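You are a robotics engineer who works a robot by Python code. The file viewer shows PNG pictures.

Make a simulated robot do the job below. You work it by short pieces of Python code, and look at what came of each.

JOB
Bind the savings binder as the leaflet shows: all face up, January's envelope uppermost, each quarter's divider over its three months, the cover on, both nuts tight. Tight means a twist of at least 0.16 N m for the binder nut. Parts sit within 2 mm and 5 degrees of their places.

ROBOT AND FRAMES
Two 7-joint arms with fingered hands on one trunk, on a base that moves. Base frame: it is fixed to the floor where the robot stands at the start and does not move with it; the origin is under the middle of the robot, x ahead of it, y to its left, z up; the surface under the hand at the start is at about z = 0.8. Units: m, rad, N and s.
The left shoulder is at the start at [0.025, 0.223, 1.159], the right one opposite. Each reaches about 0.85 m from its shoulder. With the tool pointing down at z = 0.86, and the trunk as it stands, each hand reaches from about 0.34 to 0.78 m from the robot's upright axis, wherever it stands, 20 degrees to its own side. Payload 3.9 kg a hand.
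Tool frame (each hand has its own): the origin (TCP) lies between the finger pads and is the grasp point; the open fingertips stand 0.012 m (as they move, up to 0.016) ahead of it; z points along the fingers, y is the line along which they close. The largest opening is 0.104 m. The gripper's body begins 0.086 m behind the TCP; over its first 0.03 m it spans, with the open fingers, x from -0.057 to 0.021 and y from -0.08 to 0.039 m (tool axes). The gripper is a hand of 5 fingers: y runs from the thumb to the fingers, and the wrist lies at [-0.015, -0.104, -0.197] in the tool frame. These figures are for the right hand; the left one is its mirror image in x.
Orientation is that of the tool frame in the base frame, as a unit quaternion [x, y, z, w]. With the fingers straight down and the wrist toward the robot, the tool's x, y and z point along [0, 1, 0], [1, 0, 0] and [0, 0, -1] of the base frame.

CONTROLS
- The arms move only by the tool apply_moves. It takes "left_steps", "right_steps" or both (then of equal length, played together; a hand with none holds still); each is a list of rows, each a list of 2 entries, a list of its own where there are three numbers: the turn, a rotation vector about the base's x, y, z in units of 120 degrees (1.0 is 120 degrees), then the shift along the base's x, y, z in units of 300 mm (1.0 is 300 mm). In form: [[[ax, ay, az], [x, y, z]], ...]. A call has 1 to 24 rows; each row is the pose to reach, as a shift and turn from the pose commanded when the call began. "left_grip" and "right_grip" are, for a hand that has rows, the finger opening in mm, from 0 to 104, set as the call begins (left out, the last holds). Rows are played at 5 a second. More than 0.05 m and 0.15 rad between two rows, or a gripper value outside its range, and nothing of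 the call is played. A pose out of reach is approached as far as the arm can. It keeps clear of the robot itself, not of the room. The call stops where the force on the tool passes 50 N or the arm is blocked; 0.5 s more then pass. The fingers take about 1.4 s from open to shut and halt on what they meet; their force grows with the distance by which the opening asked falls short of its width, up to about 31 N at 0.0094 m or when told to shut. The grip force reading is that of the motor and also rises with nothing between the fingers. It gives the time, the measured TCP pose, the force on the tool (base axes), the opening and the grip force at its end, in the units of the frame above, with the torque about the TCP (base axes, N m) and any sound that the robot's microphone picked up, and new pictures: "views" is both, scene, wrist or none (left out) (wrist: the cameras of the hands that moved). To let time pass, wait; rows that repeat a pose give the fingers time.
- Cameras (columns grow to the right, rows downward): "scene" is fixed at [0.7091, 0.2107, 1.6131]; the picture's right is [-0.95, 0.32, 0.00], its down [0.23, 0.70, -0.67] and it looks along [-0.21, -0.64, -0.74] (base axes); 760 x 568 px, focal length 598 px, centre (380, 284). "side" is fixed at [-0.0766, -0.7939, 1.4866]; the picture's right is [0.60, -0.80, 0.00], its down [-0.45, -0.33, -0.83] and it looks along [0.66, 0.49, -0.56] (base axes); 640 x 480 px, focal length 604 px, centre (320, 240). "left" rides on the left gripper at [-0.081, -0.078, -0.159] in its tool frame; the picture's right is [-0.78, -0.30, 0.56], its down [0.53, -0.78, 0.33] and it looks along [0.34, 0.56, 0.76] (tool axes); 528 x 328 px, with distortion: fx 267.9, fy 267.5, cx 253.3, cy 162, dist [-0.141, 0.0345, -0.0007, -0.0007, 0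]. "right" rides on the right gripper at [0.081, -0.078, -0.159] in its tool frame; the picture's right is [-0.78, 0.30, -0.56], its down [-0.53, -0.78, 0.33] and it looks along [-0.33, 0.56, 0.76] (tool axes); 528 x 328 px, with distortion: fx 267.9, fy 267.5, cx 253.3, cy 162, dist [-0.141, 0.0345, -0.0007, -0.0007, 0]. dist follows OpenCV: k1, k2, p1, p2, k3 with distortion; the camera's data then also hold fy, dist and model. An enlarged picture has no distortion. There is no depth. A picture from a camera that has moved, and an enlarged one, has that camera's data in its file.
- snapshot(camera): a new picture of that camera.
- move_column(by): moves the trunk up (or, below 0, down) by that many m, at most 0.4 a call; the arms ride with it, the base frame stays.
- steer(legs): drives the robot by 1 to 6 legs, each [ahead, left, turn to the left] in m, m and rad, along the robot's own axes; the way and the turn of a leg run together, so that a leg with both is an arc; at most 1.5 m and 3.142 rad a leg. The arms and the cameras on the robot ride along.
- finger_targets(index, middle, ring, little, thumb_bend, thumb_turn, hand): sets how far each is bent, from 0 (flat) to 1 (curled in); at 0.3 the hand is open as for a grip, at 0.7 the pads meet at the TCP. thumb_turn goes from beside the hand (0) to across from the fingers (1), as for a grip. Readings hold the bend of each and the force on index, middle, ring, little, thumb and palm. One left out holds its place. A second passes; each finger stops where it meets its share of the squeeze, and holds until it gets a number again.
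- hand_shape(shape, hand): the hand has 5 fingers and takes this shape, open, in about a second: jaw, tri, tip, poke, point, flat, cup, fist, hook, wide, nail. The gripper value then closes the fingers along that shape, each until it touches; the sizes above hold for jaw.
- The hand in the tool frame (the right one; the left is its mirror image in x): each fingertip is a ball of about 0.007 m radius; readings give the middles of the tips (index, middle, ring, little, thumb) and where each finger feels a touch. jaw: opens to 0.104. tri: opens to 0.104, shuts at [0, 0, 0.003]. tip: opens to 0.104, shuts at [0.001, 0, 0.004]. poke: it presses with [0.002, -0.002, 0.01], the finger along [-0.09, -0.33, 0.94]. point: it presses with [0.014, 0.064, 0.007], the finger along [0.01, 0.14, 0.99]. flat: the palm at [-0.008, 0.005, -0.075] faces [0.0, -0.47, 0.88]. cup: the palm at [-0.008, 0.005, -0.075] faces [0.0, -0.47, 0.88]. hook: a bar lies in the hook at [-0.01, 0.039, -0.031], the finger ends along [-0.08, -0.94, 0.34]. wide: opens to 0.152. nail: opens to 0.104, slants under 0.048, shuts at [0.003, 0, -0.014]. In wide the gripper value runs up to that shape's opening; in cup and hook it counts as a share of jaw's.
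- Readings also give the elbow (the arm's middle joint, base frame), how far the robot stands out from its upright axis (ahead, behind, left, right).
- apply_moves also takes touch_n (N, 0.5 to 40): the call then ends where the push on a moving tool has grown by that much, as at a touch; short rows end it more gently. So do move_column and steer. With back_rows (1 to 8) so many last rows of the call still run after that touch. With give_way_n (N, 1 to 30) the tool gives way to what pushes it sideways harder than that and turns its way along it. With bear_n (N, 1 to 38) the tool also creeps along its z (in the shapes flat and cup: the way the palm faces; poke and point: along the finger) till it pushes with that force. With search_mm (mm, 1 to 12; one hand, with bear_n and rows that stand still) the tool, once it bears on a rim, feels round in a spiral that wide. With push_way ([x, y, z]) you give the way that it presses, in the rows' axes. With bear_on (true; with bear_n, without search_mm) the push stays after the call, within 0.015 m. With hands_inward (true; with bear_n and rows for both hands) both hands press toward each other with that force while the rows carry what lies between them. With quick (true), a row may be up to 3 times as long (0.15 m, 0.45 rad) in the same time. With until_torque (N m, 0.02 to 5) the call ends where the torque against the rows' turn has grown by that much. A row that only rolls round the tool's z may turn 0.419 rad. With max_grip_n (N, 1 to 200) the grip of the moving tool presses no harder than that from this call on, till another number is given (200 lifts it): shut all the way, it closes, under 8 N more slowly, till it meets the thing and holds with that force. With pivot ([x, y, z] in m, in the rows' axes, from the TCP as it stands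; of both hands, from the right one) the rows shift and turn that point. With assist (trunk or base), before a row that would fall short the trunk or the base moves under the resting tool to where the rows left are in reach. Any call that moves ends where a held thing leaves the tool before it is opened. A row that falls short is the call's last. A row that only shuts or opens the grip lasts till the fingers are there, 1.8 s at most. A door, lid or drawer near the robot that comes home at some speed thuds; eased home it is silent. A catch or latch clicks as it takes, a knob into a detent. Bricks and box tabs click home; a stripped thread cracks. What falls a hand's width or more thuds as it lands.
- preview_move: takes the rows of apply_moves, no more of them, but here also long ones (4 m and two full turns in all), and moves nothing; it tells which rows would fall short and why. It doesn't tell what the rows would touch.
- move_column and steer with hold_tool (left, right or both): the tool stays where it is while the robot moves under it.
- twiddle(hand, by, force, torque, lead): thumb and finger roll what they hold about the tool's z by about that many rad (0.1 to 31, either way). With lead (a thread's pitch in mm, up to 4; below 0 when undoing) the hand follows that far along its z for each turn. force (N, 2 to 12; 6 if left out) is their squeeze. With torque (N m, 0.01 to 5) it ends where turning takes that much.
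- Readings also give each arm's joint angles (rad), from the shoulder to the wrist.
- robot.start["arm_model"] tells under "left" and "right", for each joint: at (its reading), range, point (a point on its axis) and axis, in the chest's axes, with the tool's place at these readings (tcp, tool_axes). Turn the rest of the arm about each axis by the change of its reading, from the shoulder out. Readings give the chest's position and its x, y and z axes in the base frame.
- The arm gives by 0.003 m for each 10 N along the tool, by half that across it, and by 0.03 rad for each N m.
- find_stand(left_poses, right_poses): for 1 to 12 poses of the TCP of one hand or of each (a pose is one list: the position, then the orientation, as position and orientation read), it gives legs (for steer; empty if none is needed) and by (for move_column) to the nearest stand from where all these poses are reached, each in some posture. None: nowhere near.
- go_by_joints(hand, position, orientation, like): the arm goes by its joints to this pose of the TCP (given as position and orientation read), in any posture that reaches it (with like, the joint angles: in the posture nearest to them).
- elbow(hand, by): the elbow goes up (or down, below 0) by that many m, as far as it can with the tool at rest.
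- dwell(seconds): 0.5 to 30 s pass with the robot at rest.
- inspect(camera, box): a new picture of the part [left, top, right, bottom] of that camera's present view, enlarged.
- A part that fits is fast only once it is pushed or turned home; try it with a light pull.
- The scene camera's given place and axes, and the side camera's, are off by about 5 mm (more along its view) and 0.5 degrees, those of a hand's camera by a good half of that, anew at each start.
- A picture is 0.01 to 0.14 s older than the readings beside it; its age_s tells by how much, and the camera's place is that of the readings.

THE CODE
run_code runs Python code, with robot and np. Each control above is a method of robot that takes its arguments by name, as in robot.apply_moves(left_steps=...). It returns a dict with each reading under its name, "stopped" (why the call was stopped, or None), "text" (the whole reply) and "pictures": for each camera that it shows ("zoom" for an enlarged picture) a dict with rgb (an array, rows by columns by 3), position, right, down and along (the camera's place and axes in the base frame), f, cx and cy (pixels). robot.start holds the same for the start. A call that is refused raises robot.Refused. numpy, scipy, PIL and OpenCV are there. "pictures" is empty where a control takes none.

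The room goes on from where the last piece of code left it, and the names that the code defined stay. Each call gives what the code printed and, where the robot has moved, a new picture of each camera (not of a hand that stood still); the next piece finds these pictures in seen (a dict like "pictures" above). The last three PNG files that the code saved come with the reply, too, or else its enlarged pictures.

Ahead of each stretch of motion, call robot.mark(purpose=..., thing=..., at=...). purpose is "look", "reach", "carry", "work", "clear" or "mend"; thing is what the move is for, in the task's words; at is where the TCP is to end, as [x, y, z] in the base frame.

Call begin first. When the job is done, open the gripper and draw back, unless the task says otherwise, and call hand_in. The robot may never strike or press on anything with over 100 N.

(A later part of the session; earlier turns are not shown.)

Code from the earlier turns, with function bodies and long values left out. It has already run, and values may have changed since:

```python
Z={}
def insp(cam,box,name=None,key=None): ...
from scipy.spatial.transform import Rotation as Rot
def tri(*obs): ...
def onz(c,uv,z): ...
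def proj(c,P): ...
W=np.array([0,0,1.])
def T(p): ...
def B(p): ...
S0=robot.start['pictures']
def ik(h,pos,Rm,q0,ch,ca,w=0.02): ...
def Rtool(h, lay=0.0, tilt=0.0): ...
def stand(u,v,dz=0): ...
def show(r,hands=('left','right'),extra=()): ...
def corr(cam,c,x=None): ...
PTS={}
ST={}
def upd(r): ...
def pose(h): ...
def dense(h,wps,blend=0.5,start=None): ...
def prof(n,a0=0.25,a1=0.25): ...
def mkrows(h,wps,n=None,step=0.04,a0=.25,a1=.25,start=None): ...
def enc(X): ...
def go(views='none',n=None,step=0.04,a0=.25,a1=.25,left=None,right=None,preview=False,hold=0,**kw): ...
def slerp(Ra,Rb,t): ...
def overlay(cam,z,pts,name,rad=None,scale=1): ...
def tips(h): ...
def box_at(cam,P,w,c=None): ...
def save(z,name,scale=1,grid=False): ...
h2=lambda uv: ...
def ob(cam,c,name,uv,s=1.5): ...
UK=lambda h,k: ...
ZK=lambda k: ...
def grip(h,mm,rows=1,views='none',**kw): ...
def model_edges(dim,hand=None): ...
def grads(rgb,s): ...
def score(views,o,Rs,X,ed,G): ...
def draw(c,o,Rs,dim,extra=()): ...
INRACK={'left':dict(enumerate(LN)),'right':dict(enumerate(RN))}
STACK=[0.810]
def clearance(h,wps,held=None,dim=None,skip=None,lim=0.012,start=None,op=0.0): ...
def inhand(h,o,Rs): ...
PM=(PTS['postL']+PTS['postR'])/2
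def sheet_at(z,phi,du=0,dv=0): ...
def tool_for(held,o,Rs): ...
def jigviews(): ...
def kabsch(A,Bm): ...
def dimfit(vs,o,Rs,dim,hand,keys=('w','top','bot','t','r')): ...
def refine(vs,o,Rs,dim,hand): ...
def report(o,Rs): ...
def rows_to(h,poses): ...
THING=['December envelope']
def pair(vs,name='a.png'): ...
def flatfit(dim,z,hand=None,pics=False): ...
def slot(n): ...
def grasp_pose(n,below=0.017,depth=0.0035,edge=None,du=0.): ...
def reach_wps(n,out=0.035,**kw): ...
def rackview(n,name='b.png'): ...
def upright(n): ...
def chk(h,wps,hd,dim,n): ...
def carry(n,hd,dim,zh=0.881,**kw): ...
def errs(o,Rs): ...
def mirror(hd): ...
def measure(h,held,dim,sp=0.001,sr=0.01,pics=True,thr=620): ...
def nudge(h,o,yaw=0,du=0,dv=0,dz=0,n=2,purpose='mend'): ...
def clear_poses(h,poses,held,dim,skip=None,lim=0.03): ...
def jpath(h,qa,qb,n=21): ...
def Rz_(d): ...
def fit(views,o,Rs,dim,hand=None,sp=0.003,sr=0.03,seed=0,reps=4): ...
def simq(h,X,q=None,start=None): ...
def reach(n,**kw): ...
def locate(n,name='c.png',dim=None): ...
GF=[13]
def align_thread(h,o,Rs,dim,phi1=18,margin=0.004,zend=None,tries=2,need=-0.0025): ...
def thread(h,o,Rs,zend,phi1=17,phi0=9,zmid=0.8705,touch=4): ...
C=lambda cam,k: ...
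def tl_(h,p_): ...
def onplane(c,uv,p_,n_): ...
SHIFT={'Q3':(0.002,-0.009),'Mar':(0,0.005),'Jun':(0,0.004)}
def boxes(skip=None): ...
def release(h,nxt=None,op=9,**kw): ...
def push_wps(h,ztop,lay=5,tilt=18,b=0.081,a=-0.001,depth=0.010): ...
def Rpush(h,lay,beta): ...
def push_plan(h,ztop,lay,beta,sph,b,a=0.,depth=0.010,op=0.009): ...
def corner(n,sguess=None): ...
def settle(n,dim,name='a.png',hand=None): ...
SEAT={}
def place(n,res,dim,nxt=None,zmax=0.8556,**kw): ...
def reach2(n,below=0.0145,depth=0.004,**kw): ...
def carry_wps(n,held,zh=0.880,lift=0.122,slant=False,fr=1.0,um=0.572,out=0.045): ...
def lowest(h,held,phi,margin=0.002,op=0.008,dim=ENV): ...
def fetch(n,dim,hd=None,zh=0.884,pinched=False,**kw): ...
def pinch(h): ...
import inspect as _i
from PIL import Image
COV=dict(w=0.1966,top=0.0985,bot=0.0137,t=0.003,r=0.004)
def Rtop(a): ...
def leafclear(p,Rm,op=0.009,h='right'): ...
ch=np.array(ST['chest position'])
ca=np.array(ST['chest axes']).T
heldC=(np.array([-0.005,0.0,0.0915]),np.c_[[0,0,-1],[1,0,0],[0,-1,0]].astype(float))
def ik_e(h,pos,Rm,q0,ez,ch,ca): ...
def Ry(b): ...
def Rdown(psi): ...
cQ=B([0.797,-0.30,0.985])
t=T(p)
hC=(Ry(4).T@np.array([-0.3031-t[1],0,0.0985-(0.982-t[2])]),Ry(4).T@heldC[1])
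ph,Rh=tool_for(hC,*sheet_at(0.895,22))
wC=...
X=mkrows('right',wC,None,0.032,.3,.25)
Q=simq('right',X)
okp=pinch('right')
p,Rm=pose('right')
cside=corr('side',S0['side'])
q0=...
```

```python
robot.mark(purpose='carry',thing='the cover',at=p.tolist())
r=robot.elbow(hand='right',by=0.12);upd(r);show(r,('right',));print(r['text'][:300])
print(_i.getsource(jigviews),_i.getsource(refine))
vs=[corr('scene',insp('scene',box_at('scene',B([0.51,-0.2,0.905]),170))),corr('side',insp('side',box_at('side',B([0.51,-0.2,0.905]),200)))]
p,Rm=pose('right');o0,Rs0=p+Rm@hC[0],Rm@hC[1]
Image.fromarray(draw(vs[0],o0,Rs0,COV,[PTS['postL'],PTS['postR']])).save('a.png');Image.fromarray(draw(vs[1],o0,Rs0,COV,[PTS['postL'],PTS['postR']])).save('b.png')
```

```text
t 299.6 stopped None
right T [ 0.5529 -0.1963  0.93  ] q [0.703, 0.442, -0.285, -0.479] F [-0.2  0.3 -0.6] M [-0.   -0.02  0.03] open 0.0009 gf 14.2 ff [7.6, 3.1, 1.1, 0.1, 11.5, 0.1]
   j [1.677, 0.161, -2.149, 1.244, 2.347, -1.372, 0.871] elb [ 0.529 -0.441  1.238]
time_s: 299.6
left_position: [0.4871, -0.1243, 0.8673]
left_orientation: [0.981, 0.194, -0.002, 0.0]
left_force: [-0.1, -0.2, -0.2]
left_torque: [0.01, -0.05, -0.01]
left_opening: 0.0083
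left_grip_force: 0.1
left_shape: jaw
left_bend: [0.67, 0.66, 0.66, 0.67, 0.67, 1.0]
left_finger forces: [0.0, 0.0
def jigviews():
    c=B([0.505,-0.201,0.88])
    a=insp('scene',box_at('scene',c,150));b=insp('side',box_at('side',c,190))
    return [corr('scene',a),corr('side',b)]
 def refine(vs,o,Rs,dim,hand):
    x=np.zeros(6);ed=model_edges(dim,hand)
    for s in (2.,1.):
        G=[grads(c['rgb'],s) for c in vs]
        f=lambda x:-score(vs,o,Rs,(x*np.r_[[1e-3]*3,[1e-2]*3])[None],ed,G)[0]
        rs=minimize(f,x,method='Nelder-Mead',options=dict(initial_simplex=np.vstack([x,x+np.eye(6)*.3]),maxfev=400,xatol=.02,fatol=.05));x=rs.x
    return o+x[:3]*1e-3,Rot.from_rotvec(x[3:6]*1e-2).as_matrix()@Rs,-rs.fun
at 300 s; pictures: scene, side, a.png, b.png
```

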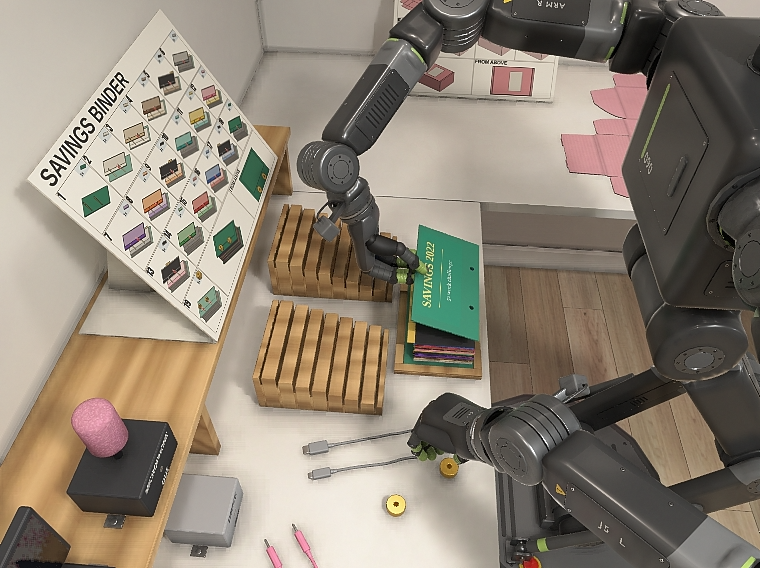

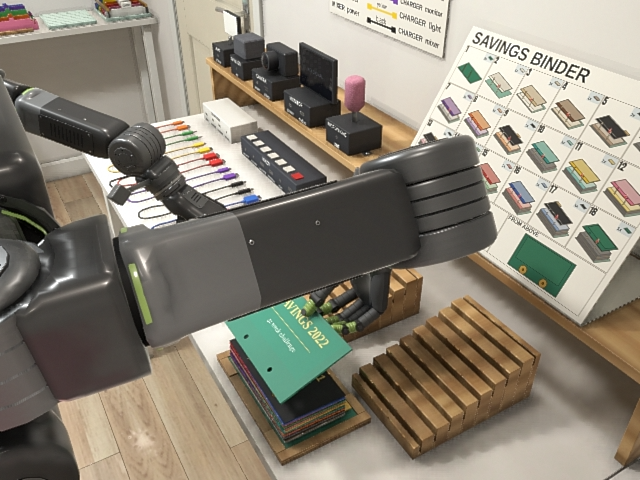

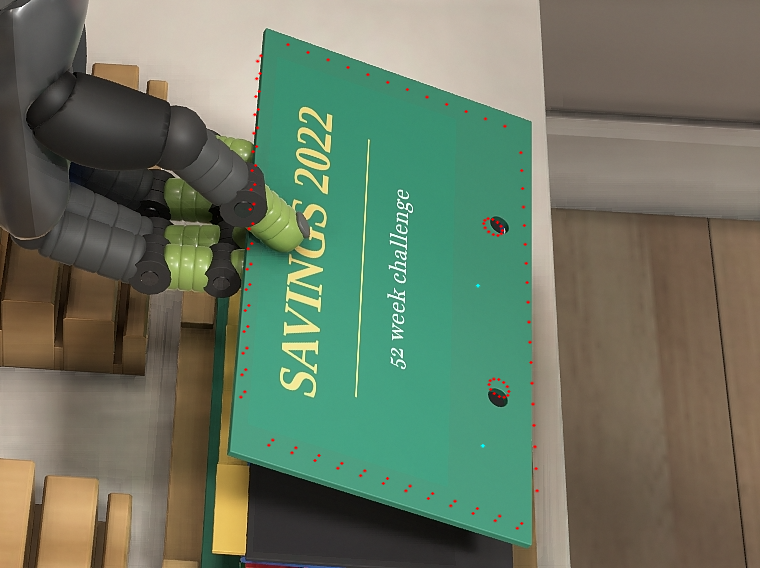

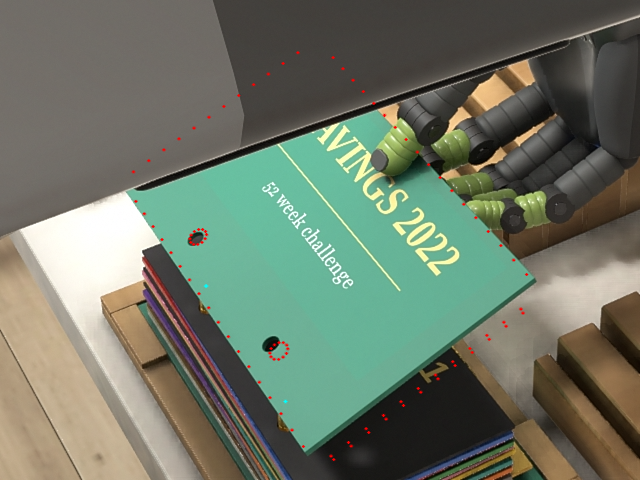

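```python
obs={'hL':((498,397),(196,238)),'hR':((499,225),(271,344)),'TR':((266,29),(535,279)),'BR':((531,122),(304,450))}
P3={}
for k,(a,b) in obs.items():
    P3[k],e=tri((vs[0],a),(vs[1],b));print(k,T(P3[k]).round(4),e)
bv=P3['hL']-P3['hR'];bv/=np.linalg.norm(bv);av=P3['TR']-P3['BR'];av-=bv*(av@bv);av/=np.linalg.norm(av);Rs=np.c_[av,bv,np.cross(av,bv)]
o=(P3['hL']+P3['hR'])/2-Rs[:,2]*0.0015
print([((P3[k]-o)@Rs).round(4) for k in P3])
o,Rs,sc=refine(vs,o,Rs,COV,None);o,Rs,d2,sc=dimfit(vs,o,Rs,COV,None);print(d2,sc);report(o,Rs)
Image.fromarray(draw(vs[0],o,Rs,d2,[PTS['postL'],PTS['postR']])).save('a.png');Image.fromarray(draw(vs[1],o,Rs,d2,[PTS['postL'],PTS['postR']])).save('b.png')
print(inhand('right',o,Rs))
```

```text
hL [ 0.468  -0.1597  0.894 ] [0.0, 0.0]
hR [ 0.4658 -0.2398  0.9   ] [0.0002, 0.0002]
TR [ 0.5573 -0.2973  0.94  ] [0.0001, 0.0001]
BR [ 0.4516 -0.2969  0.9002] [0.0002, 0.0002]
[array([0.    , 0.0402, 0.0015]), array([ 0.    , -0.0402,  0.0015]), array([ 0.0997, -0.098 ,  0.0021]), array([-0.0132, -0.0976,  0.0021])]
{'w': np.float64(0.1964215353549915), 'top': np.float64(0.09997926012042943), 'bot': np.float64(0.013632321282606477), 't': np.float64(0.0026162401052024736), 'r': np.float64(0.0038591292773529355)} 928.4977451166498
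holes-posts mm L [-1.6  1.2 27.4] R [-3.6  1.6 34. ] phi 20.9 psi -4.7 yaw -1.5
(array([-0.01  , -0.0008,  0.0916]), array([[ 0.0731,  0.9938,  0.0837],
       [ 0.0243,  0.0822, -0.9963],
       [-0.997 ,  0.0749, -0.0181]]))
at 300 s; pictures: a.png, b.png
```

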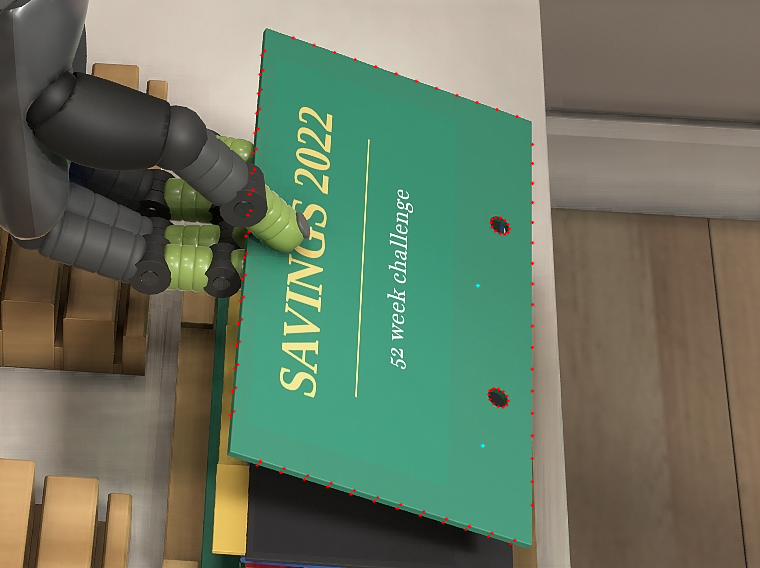

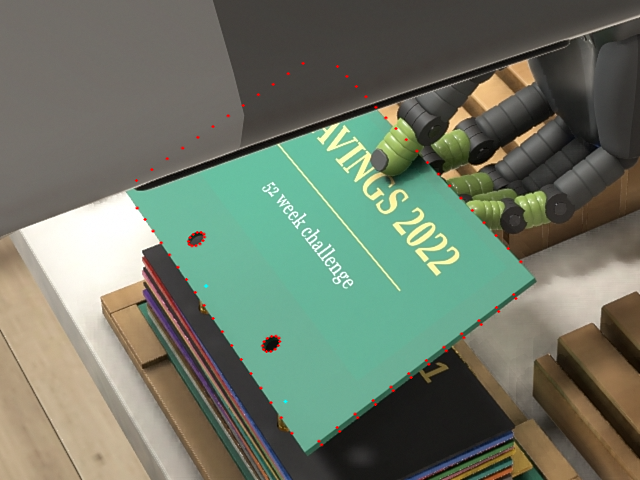

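```python
COV=dict(w=0.1964,top=0.100,bot=0.0136,t=0.0028,r=0.0039)
heldC2=inhand('right',o,Rs)
ph,Rh=tool_for(heldC2,*sheet_at(0.8712,13))
X=mkrows('right',[(ph,Rh)],6,0.04,.25,.45);Q=simq('right',X);print(Q[-1].round(2),clearance('right',[(ph,Rh)],heldC2,COV,lim=0.02))
for z,ph_ in ((0.8577,12),(0.8572,10)):
    pz,Rz=tool_for(heldC2,*sheet_at(z,ph_));print(T(pz).round(4),clear_poses('right',[(pz,Rz)]*2,None,COV,lim=0.025),ik('right',pz,Rz,Q[-1,:7],ch,ca,0.01)[0].round(2))
robot.mark(purpose='carry',thing='the cover',at=ph.tolist())
r=go(right=[(ph,Rh)],n=6,a0=.25,a1=.45);show(r,('right',));print(r['right_fingertips'])
def mcov(held,sp=0.001,sr=0.01):
    p,Rm=pose('right');o0,Rs0=p+Rm@held[0],Rm@held[1];c=B([0.51,-0.2,o0[2]+0.008])
    vs=[corr('scene',insp('scene',box_at('scene',c,165))),corr('side',insp('side',box_at('side',c,195)))]
    o,Rs,sc=fit(vs,o0,Rs0,COV,None,sp,sr);o,Rs,sc=refine(vs,o,Rs,COV,None);print('score',round(sc),end=' ');report(o,Rs)
    Image.fromarray(draw(vs[0],o,Rs,COV,[PTS['postL'],PTS['postR']])).save('a.png');Image.fromarray(draw(vs[1],o,Rs,COV,[PTS['postL'],PTS['postR']])).save('b.png')
    h1=inhand('right',o,Rs);print(' in-hand change mm',np.round((h1[0]-held[0])*1000,1),'deg',np.round(np.rad2deg(Rot.from_matrix(h1[1]@held[1].T).as_rotvec()),1))
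    return o,Rs,vs
o,Rs,vs=mcov(heldC2)
```

```text
sim J6 max -1.38 err 0.0000 elbow zmin 1.184 end [ 1.5   0.11 -2.12  0.99  2.4  -1.49  0.67]
[ 1.5   0.11 -2.12  0.99  2.4  -1.49  0.67  0.    1.18] {'hand-stack': (16.5, 1.0, 6), 'sheet-stack': (14.5, 1.0, 9), 'sheet-pL': (6.2, 1.0, 73), 'sheet-pR': (6.1, 1.0, 37)}
[ 0.5597 -0.1983  0.8785] {'hand-stack': (5.3, np.float64(0.0), 6), 'hand-rackl2': (24.6, np.float64(0.0), 4), 'hand-rackl3': (24.1, np.float64(0.0), 4), 'hand-rackr0': (13.5, np.float64(0.0), 13), 'hand-rackr1': (11.5, np.float64(0.0), 17), 'hand-rackr2': (11.1, np.float64(0.0), 14), 'hand-rackr3': (10.5, np.float64(0.0), 23), 'hand-rackr4': (10.5, np.float64(0.0), 23), 'hand-rackr5': (22.0, np.float64(0.0), 23)} [ 1.46  0.08 -2.13  0.91  2.4  -1.51  0.65]
[ 0.5604 -0.1983  0.8749] {'hand-jig': (24.2, np.float64(0.0), 13), 'hand-stack': (3.9, np.float64(0.0), 6), 'hand-rackl2': (20.8, np.float64(0.0), 4), 'hand-rackl3': (21.7, np.float64(0.0), 4), 'hand-rackr0': (10.2, np.float64(0.0), 13), 'hand-rackr1': (6.5, np.float64(0.0), 17), 'hand-rackr2': (5.9, np.float64(0.0), 14), 'hand-rackr3': (3.9, np.float64(0.0), 23), 'hand-rackr4': (4.4, np.float64(0.0), 23), 'hand-rackr5': (17.5, np.float64(0.0), 23)} [ 1.43  0.06 -2.13  0.84  2.42 -1.56  0.62]
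t 301.1 stopped None
right T [ 0.5607 -0.1999  0.8931] q [0.653, 0.443, -0.292, -0.541] F [-0.4 -0.7 -0.2] M [-0.   -0.04  0.03] open 0.0014 gf 14.1 ff [8.1, 3.7, 0.8, 0.0, 12.0, 0.1]
   j [1.477, 0.133, -2.046, 0.99, 2.328, -1.517, 0.709] elb [ 0.526 -0.43   1.176]
[[0.005, 0.0078, 0.0034], [-0.0107, 0.0055, 0.0026], [-0.0261, 0.0048, -0.0007], [-0.0428, 0.0067, -0.0128], [0.0001, -0.0053, 0.0016]]
score 966 holes-posts mm L [ 1.7 -1.6  3.1] R [ 1.3 -1.5  3.8] phi 14.7 psi -0.5 yaw -0.3
 in-hand change mm [-0.4  1.9  0.4] deg [-1.5 -0.2  0.4]
at 301 s; pictures: scene, right, side, a.png, b.png
```

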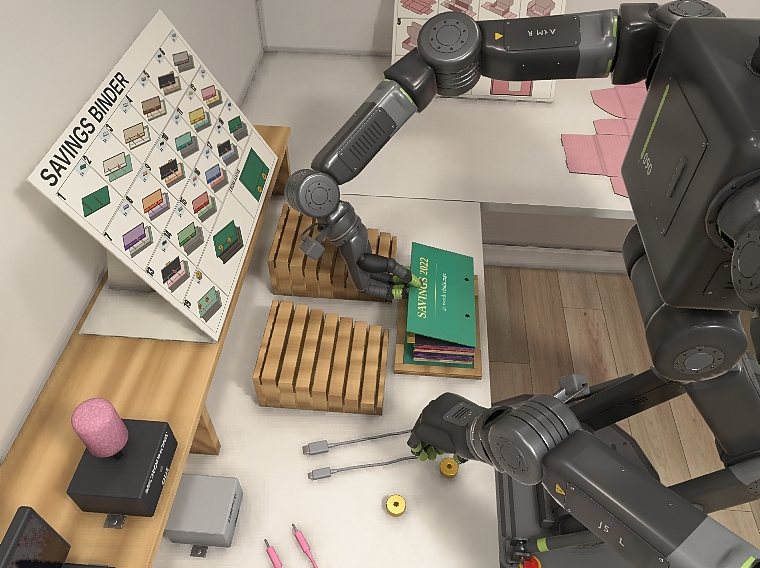

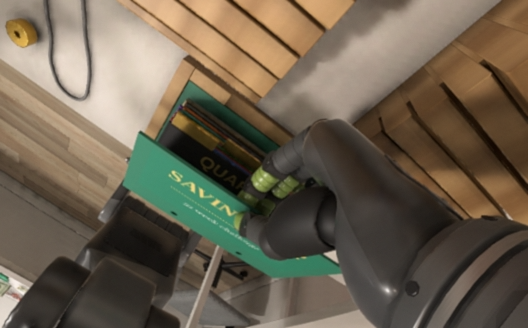

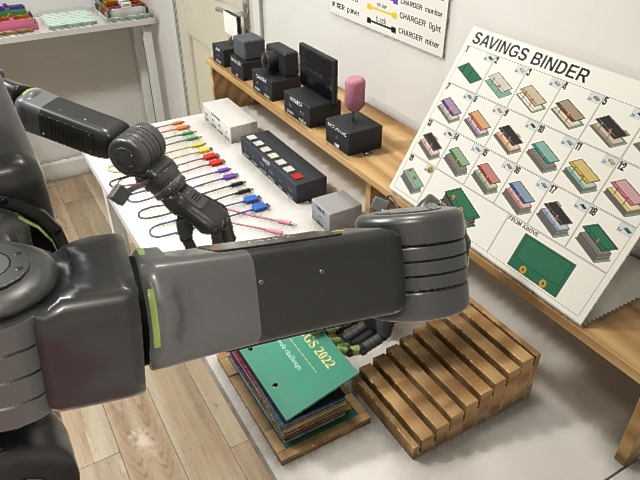

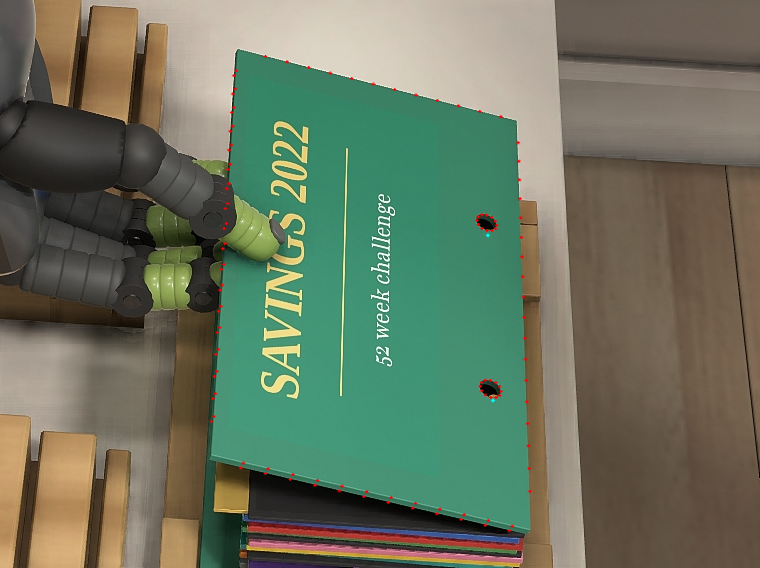

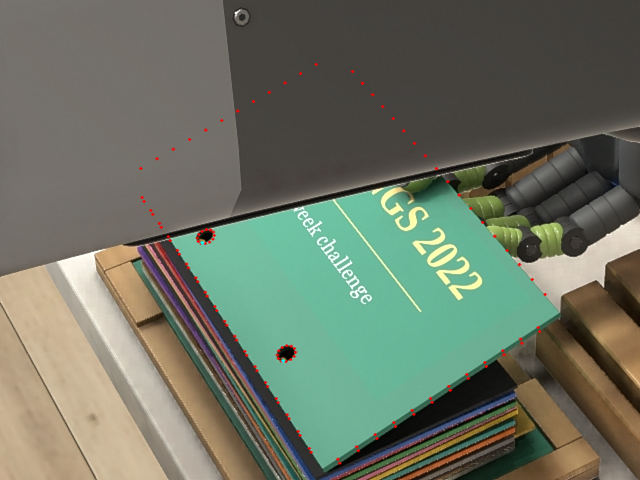

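```python
heldC3=inhand('right',o,Rs);d=o-PM;d[2]=0;dd=T(d)
du=dd[0]*0.25-0.0003;dv=dd[1]*0.25
poses=[tool_for(heldC3,*sheet_at(z,ph_,du,dv)) for z,ph_ in ((0.8686,14.3),(0.868,14),(0.8655,13.5),(0.8625,13.2),(0.860,13),(0.8583,13))]
print(T(poses[-1][0]),clear_poses('right',poses,None,COV,lim=0.012))
robot.mark(purpose='carry',thing='the cover',at=poses[-1][0].tolist())
r=robot.apply_moves(right_steps=rows_to('right',poses),touch_n=3);upd(r);show(r,('right',));print(r['right_fingertips'],r.get('right_touch'))
o,Rs,vs=mcov(heldC3,0.0015,0.015)
```

```text
[ 0.5599 -0.1986  0.8803] {'hand-stack': (6.2, np.float64(1.0), 6), 'hand-rackr2': (11.7, np.float64(1.0), 14), 'hand-rackr3': (11.1, np.float64(1.0), 23), 'hand-rackr4': (10.7, np.float64(1.0), 23)}
t 302.7 stopped None
right T [ 0.559  -0.1967  0.8811] q [0.641, 0.442, -0.296, -0.553] F [ 0.4 -0.2 -0.3] M [ 0.05 -0.01 -0.01] open 0.0014 gf 13.5 ff [8.1, 3.8, 0.8, 0.1, 12.2, 0.0]
   j [1.428, 0.105, -2.039, 0.916, 2.328, -1.545, 0.667] elb [ 0.525 -0.418  1.158]
[[0.005, 0.0078, 0.0034], [-0.0107, 0.0055, 0.0026], [-0.0261, 0.0048, -0.0007], [-0.0428, 0.0067, -0.0128], [0.0001, -0.0053, 0.0016]] [[0.0047, 0.0026, 0.0033], [-0.01, 0.0015, 0.0024], [-0.0271, -0.0005, -0.0002], None, [-0.0003, -0.0008, 0.0017]]
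score 798 holes-posts mm L [-0.1  0.  -7.1] R [ 0.1  0.1 -7.5] phi 13.2 psi 0.3 yaw 0.1
 in-hand change mm [-1.4  1.5 -0.6] deg [-0.4 -0.  -0. ]
at 303 s; pictures: scene, right, side, a.png, b.png
```

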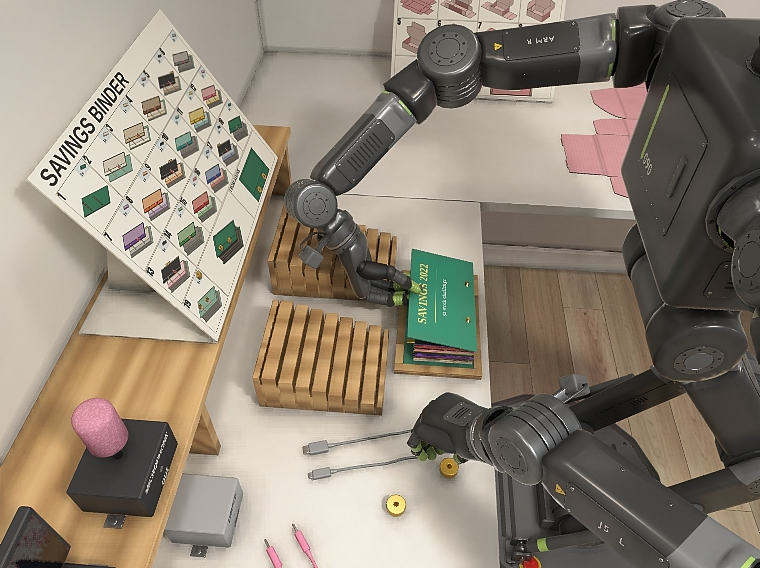

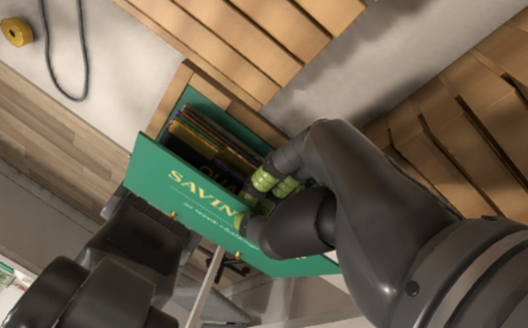

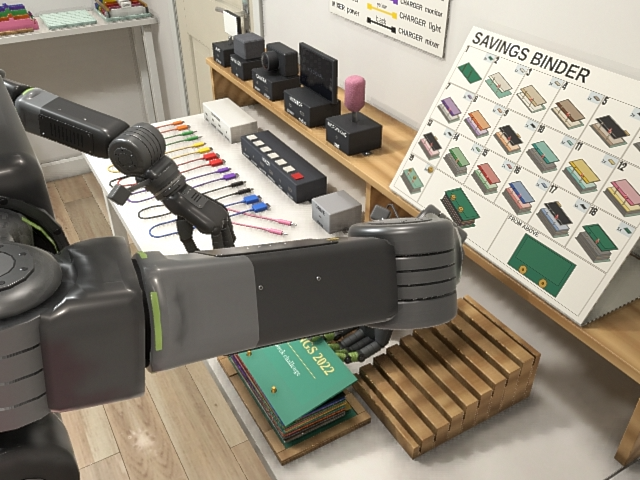

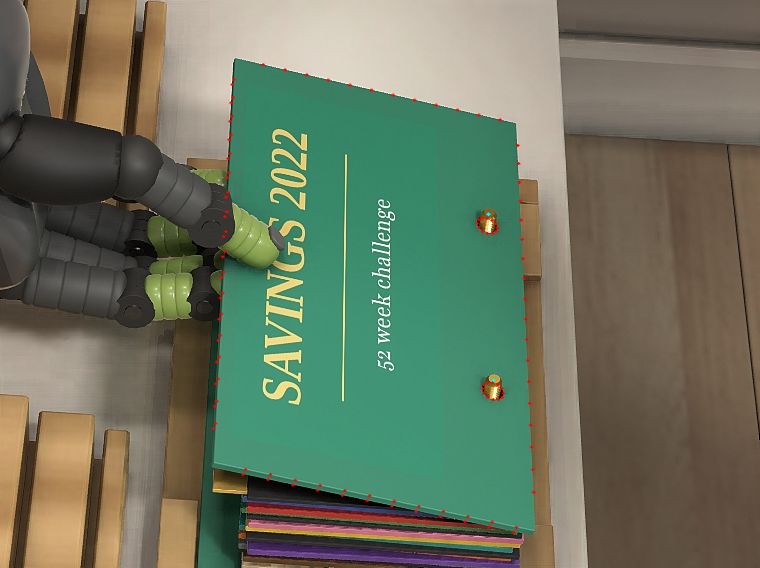

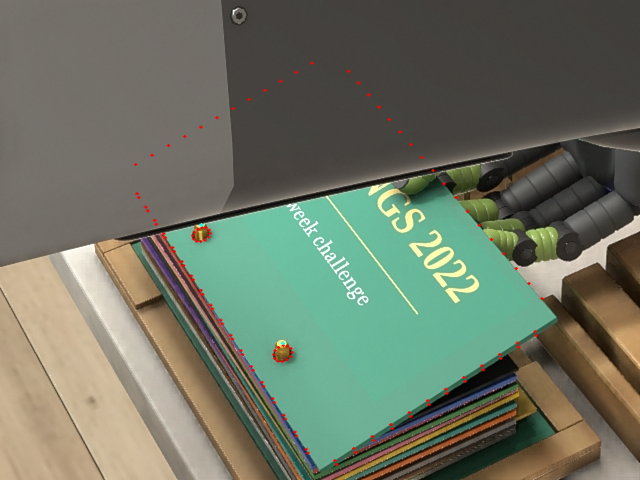

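```python
def los(Pj,targets,cam=cside):
    d=[]
    for P_ in targets:
        a=cam['position'];dd=P_-a;dd/=np.linalg.norm(dd);m=9
        for i,j in ((1,3),(3,5)):
            S_=Pj[i]+np.linspace(0,1,30)[:,None]*(Pj[j]-Pj[i])-a
            m=min(m,np.linalg.norm(S_-np.outer(S_@dd,dd),axis=1).min())
        d.append(m)
    return np.round(d,3)
p,Rm=pose('right')
st=(p+B([0.026,0,0.005]),Rm)
tg=[PTS['postL']+W*.01,PTS['postR']+W*.01,PTS['nut1'],PTS['nut2']]
for nm,pe,Re in (('a',B([0.56,-0.40,0.92]),Rtool('right',60,10)),('b',B([0.52,-0.42,0.90]),Rtool('right',60,15)),('c',B([0.62,-0.42,0.93]),Rtool('right',30,35)),('d',B([0.58,-0.47,0.92]),Rtool('right',20,45)),('e',B([0.55,-0.45,0.88]),Rtool('right',40,30))):
    w=[(p+B([0.04,-0.005,0.025]),Rm,0.015),(B([0.61,-0.29,0.945]),slerp(Rm,Re,0.4),0.05),(pe,Re)]
    X=mkrows('right',w,None,0.045,.1,.3,start=st);Q=simq('right',X,start=st);_,_,_,Pj=ik('right',pe,Re,Q[-1,:7],ch,ca)
    print(nm,len(X),T(Pj[3]).round(2),los(Pj,tg),clearance('right',w,start=st,op=0.009,lim=0.012))
```

```text
sim J6 max -0.65 err 0.0000 elbow zmin 1.159 end [ 1.34  1.31 -1.94  1.79  2.61 -0.65  0.76]
a 13 [ 0.3  -0.71  1.19] [0.091 0.085 0.104 0.126] {'hand-rackr1': (12.0, 0.0, 13), 'hand-rackr2': (5.3, 0.0, 17), 'hand-rackr3': (7.8, 0.0, 14), 'hand-rackr4': (8.7, 0.0, 18), 'hand-rackr5': (8.8, 0.0, 23)}
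sim J6 max -0.70 err 0.0000 elbow zmin 1.159 end [ 1.34  1.37 -2.    1.8   2.57 -0.7   0.67]
b 12 [ 0.28 -0.72  1.19] [0.099 0.093 0.109 0.131] {'hand-rackr1': (12.0, 0.0, 13), 'hand-rackr2': (5.3, 0.0, 17), 'hand-rackr3': (7.8, 0.0, 14), 'hand-rackr4': (8.7, 0.0, 18), 'hand-rackr5': (8.8, 0.0, 23)}
sim J6 max -0.63 err 0.0000 elbow zmin 1.162 end [ 1.46  1.23 -1.9   1.69  2.31 -0.63  0.48]
c 11 [ 0.33 -0.7   1.2 ] [0.076 0.067 0.093 0.114] {'hand-rackr1': (12.0, 0.0, 13), 'hand-rackr2': (5.3, 0.0, 17), 'hand-rackr3': (7.8, 0.0, 14), 'hand-rackr4': (8.7, 0.0, 18), 'hand-rackr5': (8.8, 0.0, 23)}
sim J6 max -0.57 err 0.0000 elbow zmin 1.160 end [ 1.55  1.41 -2.    1.83  2.14 -0.57  0.35]
d 12 [ 0.27 -0.72  1.21] [0.098 0.093 0.109 0.13 ] {'hand-rackr1': (12.0, 0.0, 13), 'hand-rackr2': (5.3, 0.0, 17), 'hand-rackr3': (7.8, 0.0, 14), 'hand-rackr4': (8.7, 0.0, 18), 'hand-rackr5': (8.8, 0.0, 23)}
sim J6 max -0.67 err 0.0000 elbow zmin 1.161 end [ 1.32  1.33 -1.94  1.7   2.48 -0.67  0.34]
e 11 [ 0.29 -0.72  1.19] [0.095 0.088 0.106 0.128] {'hand-rackr1': (12.0, 0.0, 13), 'hand-rackr2': (5.3, 0.0, 17), 'hand-rackr3': (7.8, 0.0, 14), 'hand-rackr4': (8.7, 0.0, 18), 'hand-rackr5': (8.8, 0.0, 23)}
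at 303 s; pictures: none, as the robot has not moved
```

```python
pe,Re=B([0.56,-0.40,0.925]),Rtool('right',60,10)
X0=[np.zeros(6)]+[np.r_[B([a_,0,dz]),0,0,0] for a_,dz in ((.004,0),(.012,.002),(.024,.006))]
st=(p+X0[-1][:3],Rm)
w=[(p+B([0.042,-0.005,0.028]),Rm,0.012),(B([0.61,-0.29,0.948]),slerp(Rm,Re,0.4),0.05),(pe,Re)]
print(clearance('right',w,start=st,op=0.009,lim=0.015))
X=mkrows('right',w,None,0.042,.15,.3,start=st);X[:,:3]+=X0[-1][:3];X=np.vstack([X0,X]);print(len(X))
robot.mark(purpose='clear',thing='the cover',at=pe.tolist())
r=robot.apply_moves(right_steps=enc(X),right_grip=9);upd(r);show(r,('right',));print([l for l in r['text'].split('\n') if 'sound' in l or 'hear' in l])
vs=[corr('scene',insp('scene',box_at('scene',B([0.51,-0.2,0.86]),165))),corr('side',insp('side',box_at('side',B([0.51,-0.2,0.86]),195)))]
o,Rs=sheet_at(0.8538,0);o,Rs,sc=fit(vs,o,Rs,COV,None,0.0008,0.008);o,Rs,sc=refine(vs,o,Rs,COV,None);print(sc,o[2]);report(o,Rs)
Image.fromarray(draw(vs[0],o,Rs,COV,[PTS['postL'],PTS['postR']])).save('a.png');Image.fromarray(draw(vs[1],o,Rs,COV,[PTS['postL'],PTS['postR']])).save('b.png')
```

```text
{'hand-rackr1': (12.5, 0.0, 13), 'hand-rackr2': (6.7, 0.0, 17), 'hand-rackr3': (8.5, 0.0, 14), 'hand-rackr4': (10.3, 0.0, 23), 'hand-rackr5': (10.6, 0.0, 23)}
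18
t 308.2 stopped None
right T [ 0.5613 -0.4018  0.9238] q [0.73, 0.101, 0.249, -0.628] F [ 0.3 -0.1  0.2] M [0.01 0.   0.01] open 0.0101 gf 0.0 ff [0.0, 0.1, 0.1, 0.1, 0.1, 0.1]
   j [1.295, 1.312, -1.868, 1.792, 2.559, -0.667, 0.817] elb [ 0.298 -0.717  1.183]
[]
857.8397385629316 0.8539018072676744
holes-posts mm L [ -0.8   0.  -11.2] R [ -1.    0.1 -11.2] phi -0.1 psi 0.0 yaw -0.1
at 308 s; pictures: scene, right, side, a.png, b.png
```

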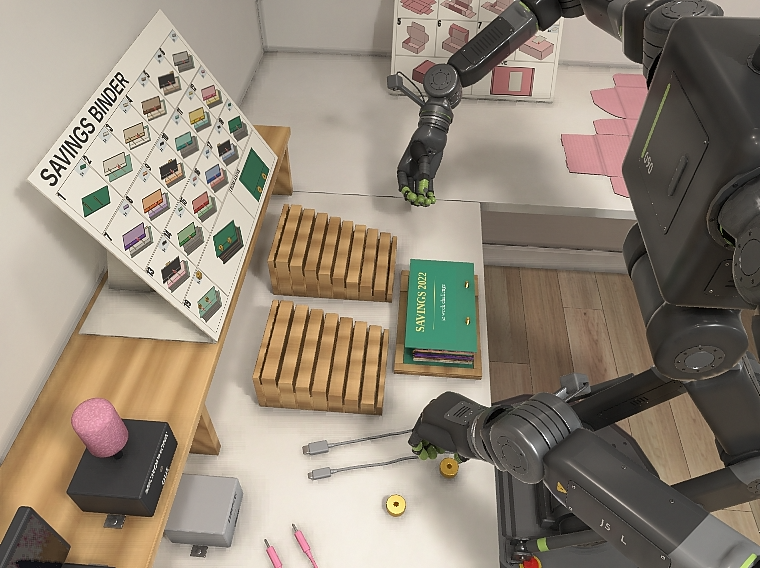

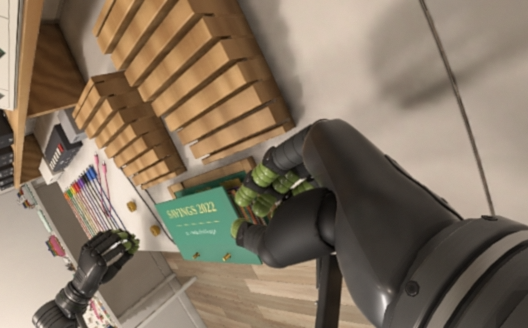

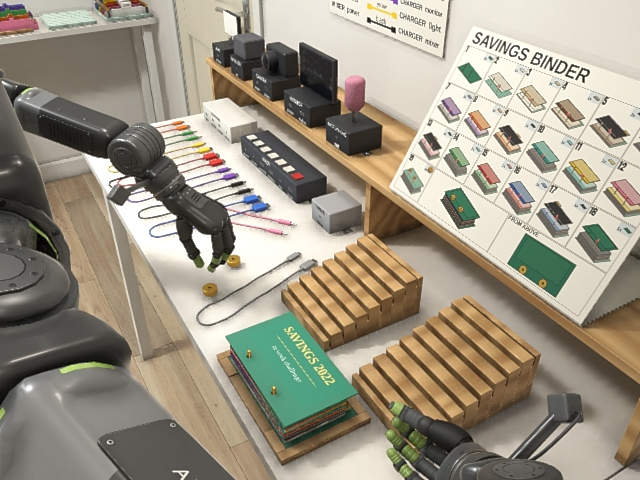

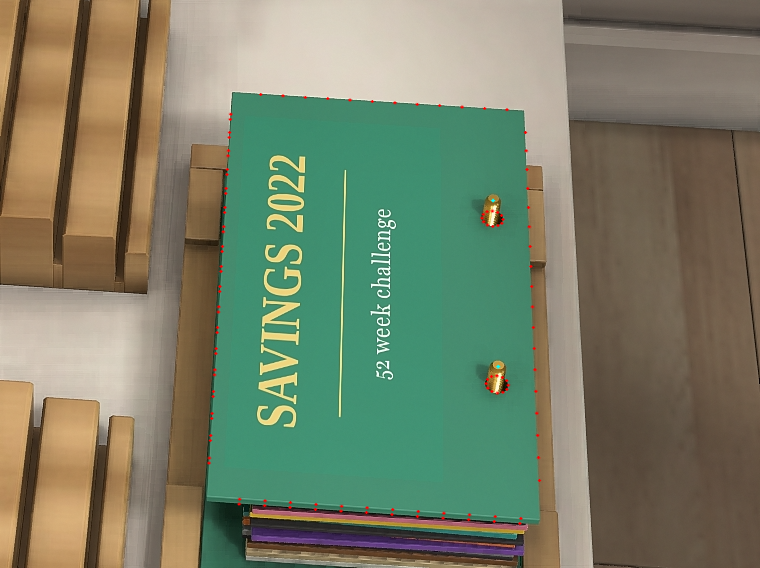

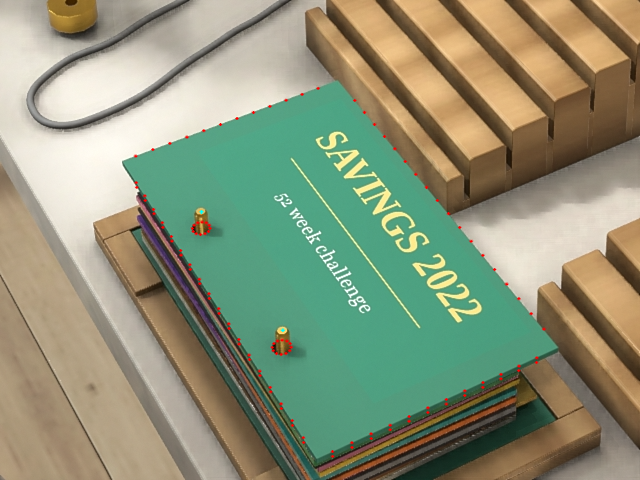

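```python
SEAT['Cov']=(o,Rs);STACK[0]=0.8553
a=insp('scene',[165,215,292,330]);b=insp('side',[390,150,497,230])
Image.fromarray(np.rot90(a['rgb'],-1).copy()).save('a.png');Image.fromarray(b['rgb']).save('b.png')
n1=insp('scene',box_at('scene',PTS['nut1'],127),None,'n1s');n2=insp('side',box_at('side',PTS['nut1'],107),None,'n1i')
sl=robot.snapshot(camera='left')['pictures']['left'];n3=insp('left',box_at('left',PTS['nut1'],110,sl),None,'n1l')
Image.fromarray(np.hstack([n1['rgb'][100:460,200:560],n2['rgb'][60:420,140:500],np.pad(n3['rgb'][:,80:440],((0,32),(0,0),(0,0)))])).save('c.png')
```

```text
at 308 s; pictures: a.png, b.png, c.png
```

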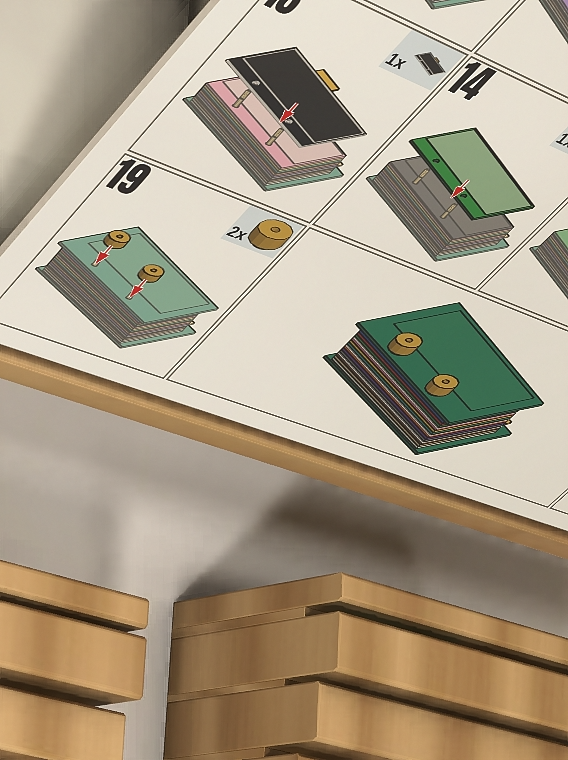

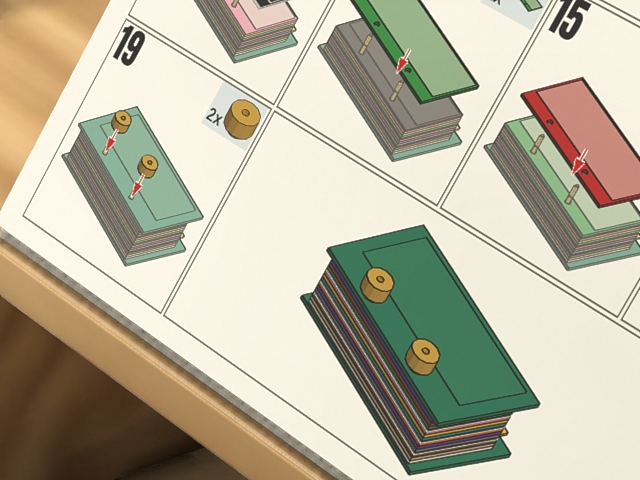

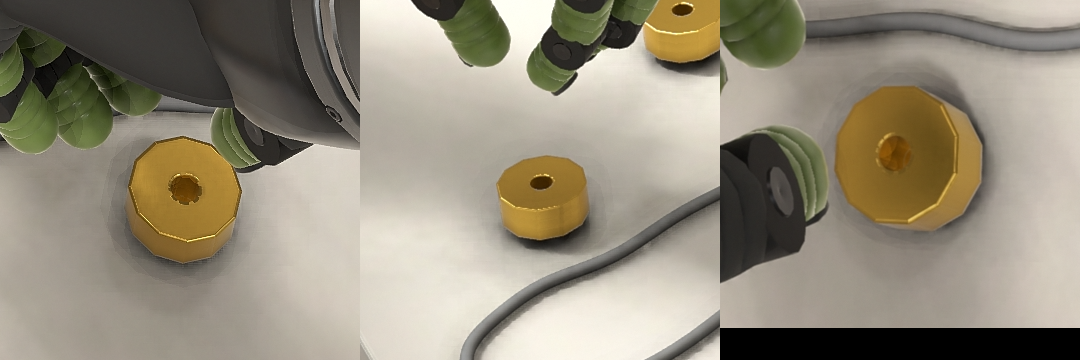

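```python
cs,ci,cl=C('scene','n1s'),C('side','n1i'),C('left','n1l')
P,e=tri((cs,(385,288)),(ci,(321,242)));print('hole',T(P).round(4),e)
print('left cam',T(onz(cl,(894-720+80,153),P[2])).round(4))
vx=[(186,137),(213,144),(233,164),(241,191),(234,218),(214,237),(186,242),(157,234),(136,214),(129,187),(138,160),(159,143)]
PV=np.array([T(onz(cs,(x+200,y+100),P[2])) for x,y in vx]);c_=PV.mean(0);print(c_.round(4),np.linalg.norm(PV-c_,axis=1).round(4),(np.rad2deg(np.arctan2((PV-c_)[:,1],(PV-c_)[:,0]))%30).round(0))
# bottom of the nearest vertical edge
top=onz(cs,(386,342),P[2]);zz=np.linspace(.795,.815,201);uv=proj(cs,np.c_[np.tile(top[:2],(201,1)),zz]);print('body bottom',zz[np.argmin(np.abs(uv[:,1]-363))])
print('cable',[T(onz(ci,(x-360+140,y+60),0.802)).round(3) for x,y in ((500,308),(550,282),(600,262),(650,234),(700,202))])
Image.fromarray(Z['n1s']['rgb'][200:400,280:490]).resize((840,800),Image.BICUBIC).save('a.png')
Image.fromarray(Z['n1i']['rgb'][180:340,240:400]).resize((800,800),Image.BICUBIC).save('b.png')
```

```text
hole [0.4967 0.0715 0.814 ] [0.0001, 0.0001]
left cam [0.4991 0.0707 0.814 ]
[0.4967 0.0717 0.814 ] [0.0133 0.0137 0.0135 0.0132 0.0131 0.0133 0.0133 0.0136 0.0138 0.0134 0.013  0.0129] [29.  1.  3.  2.  1. 30.  0.  0.  2.  2.  0. 29.]
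body bottom 0.8028
cable [array([0.469, 0.037, 0.802]), array([0.486, 0.041, 0.802]), array([0.502, 0.042, 0.802]), array([0.52 , 0.046, 0.802]), array([0.539, 0.053, 0.802])]
at 308 s; pictures: a.png, b.png
```

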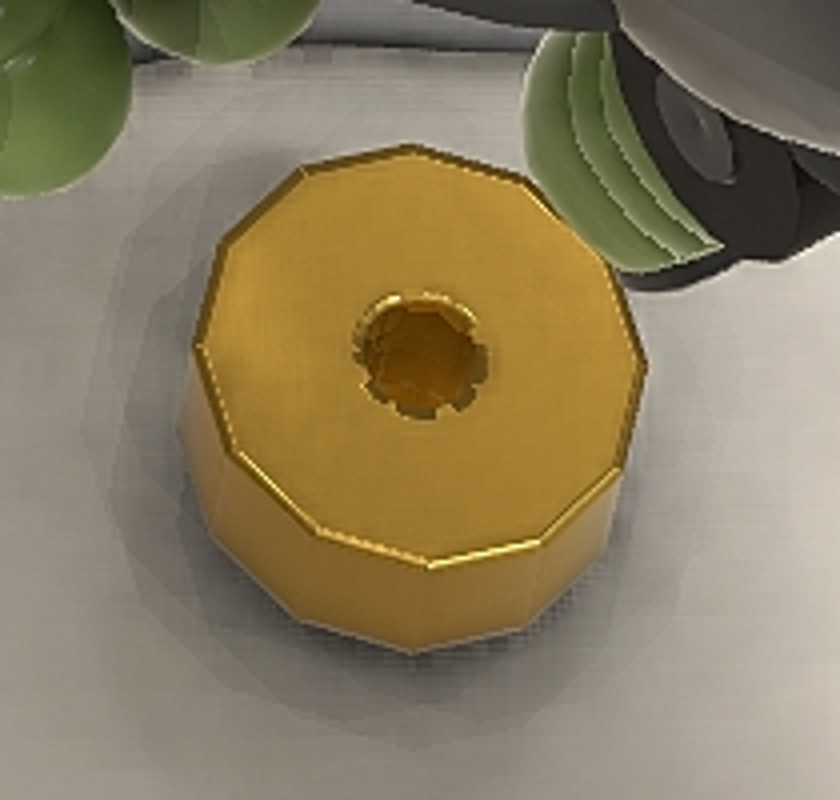

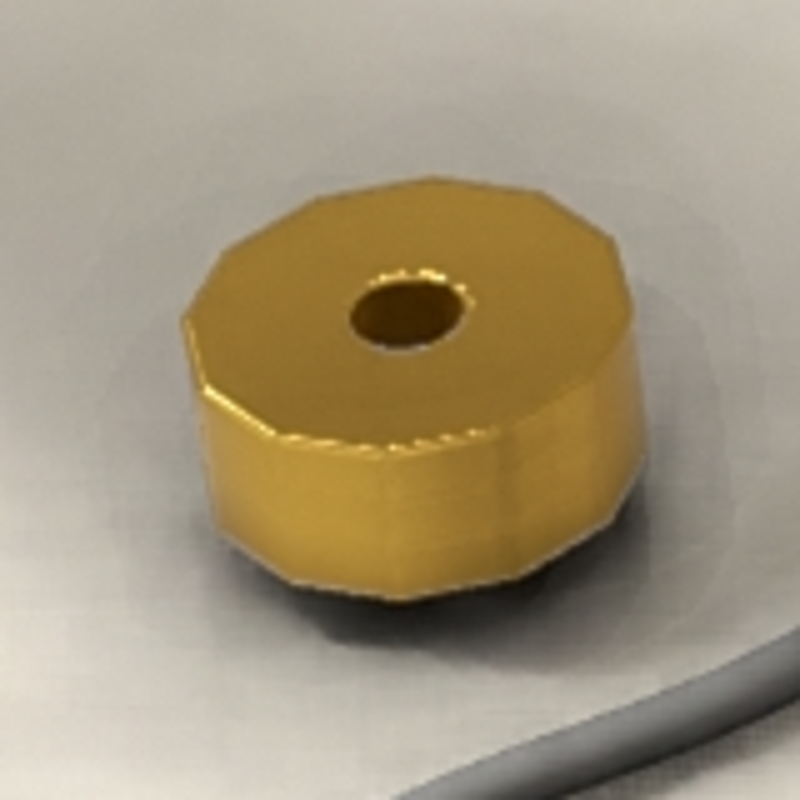

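```python
PTS['nut1']=B([0.4967,0.0716,0.814]);THING[0]='the first nut'
robot.mark(purpose='reach',thing='the first nut',at=B([0.4967,0.0716,0.8125]).tolist())
r=robot.hand_shape(shape='tip',hand='left');upd(r);show(r,('left',));print(r['left_fingertips'],r['left_bend'])
sl=robot.snapshot(camera='left')['pictures']['left'];save(sl,'a.png',2)
insp('side',box_at('side',PTS['nut1']+W*.06,160),'b.png');insp('scene',box_at('scene',PTS['nut1']+W*.04,190),'c.png')
```

```text
t 309.1 stopped None
left T [0.4978 0.0721 0.8687] q [0.981, 0.194, -0.001, 0.0] F [-0.1 -0.1  0.1] M [-0.02 -0.01 -0.05] open 0.0921 gf 0.0 ff [0.0, 0.0, 0.1, 0.0, 0.0, 0.0]
   j [0.08, 1.372, -0.576, 2.283, 1.028, -0.693, 0.082] elb [0.228 0.362 1.143]
[[-0.0001, 0.0584, 0.0016], [0.0094, -0.0038, -0.0453], [0.0239, -0.0071, -0.0519], [0.0355, -0.0097, -0.0559], [0.0002, -0.0574, 0.0019]] [0.31, 0.92, 0.93, 0.93, 0.34, 1.0]
at 310 s; pictures: scene, left, side, a.png, b.png, c.png
```

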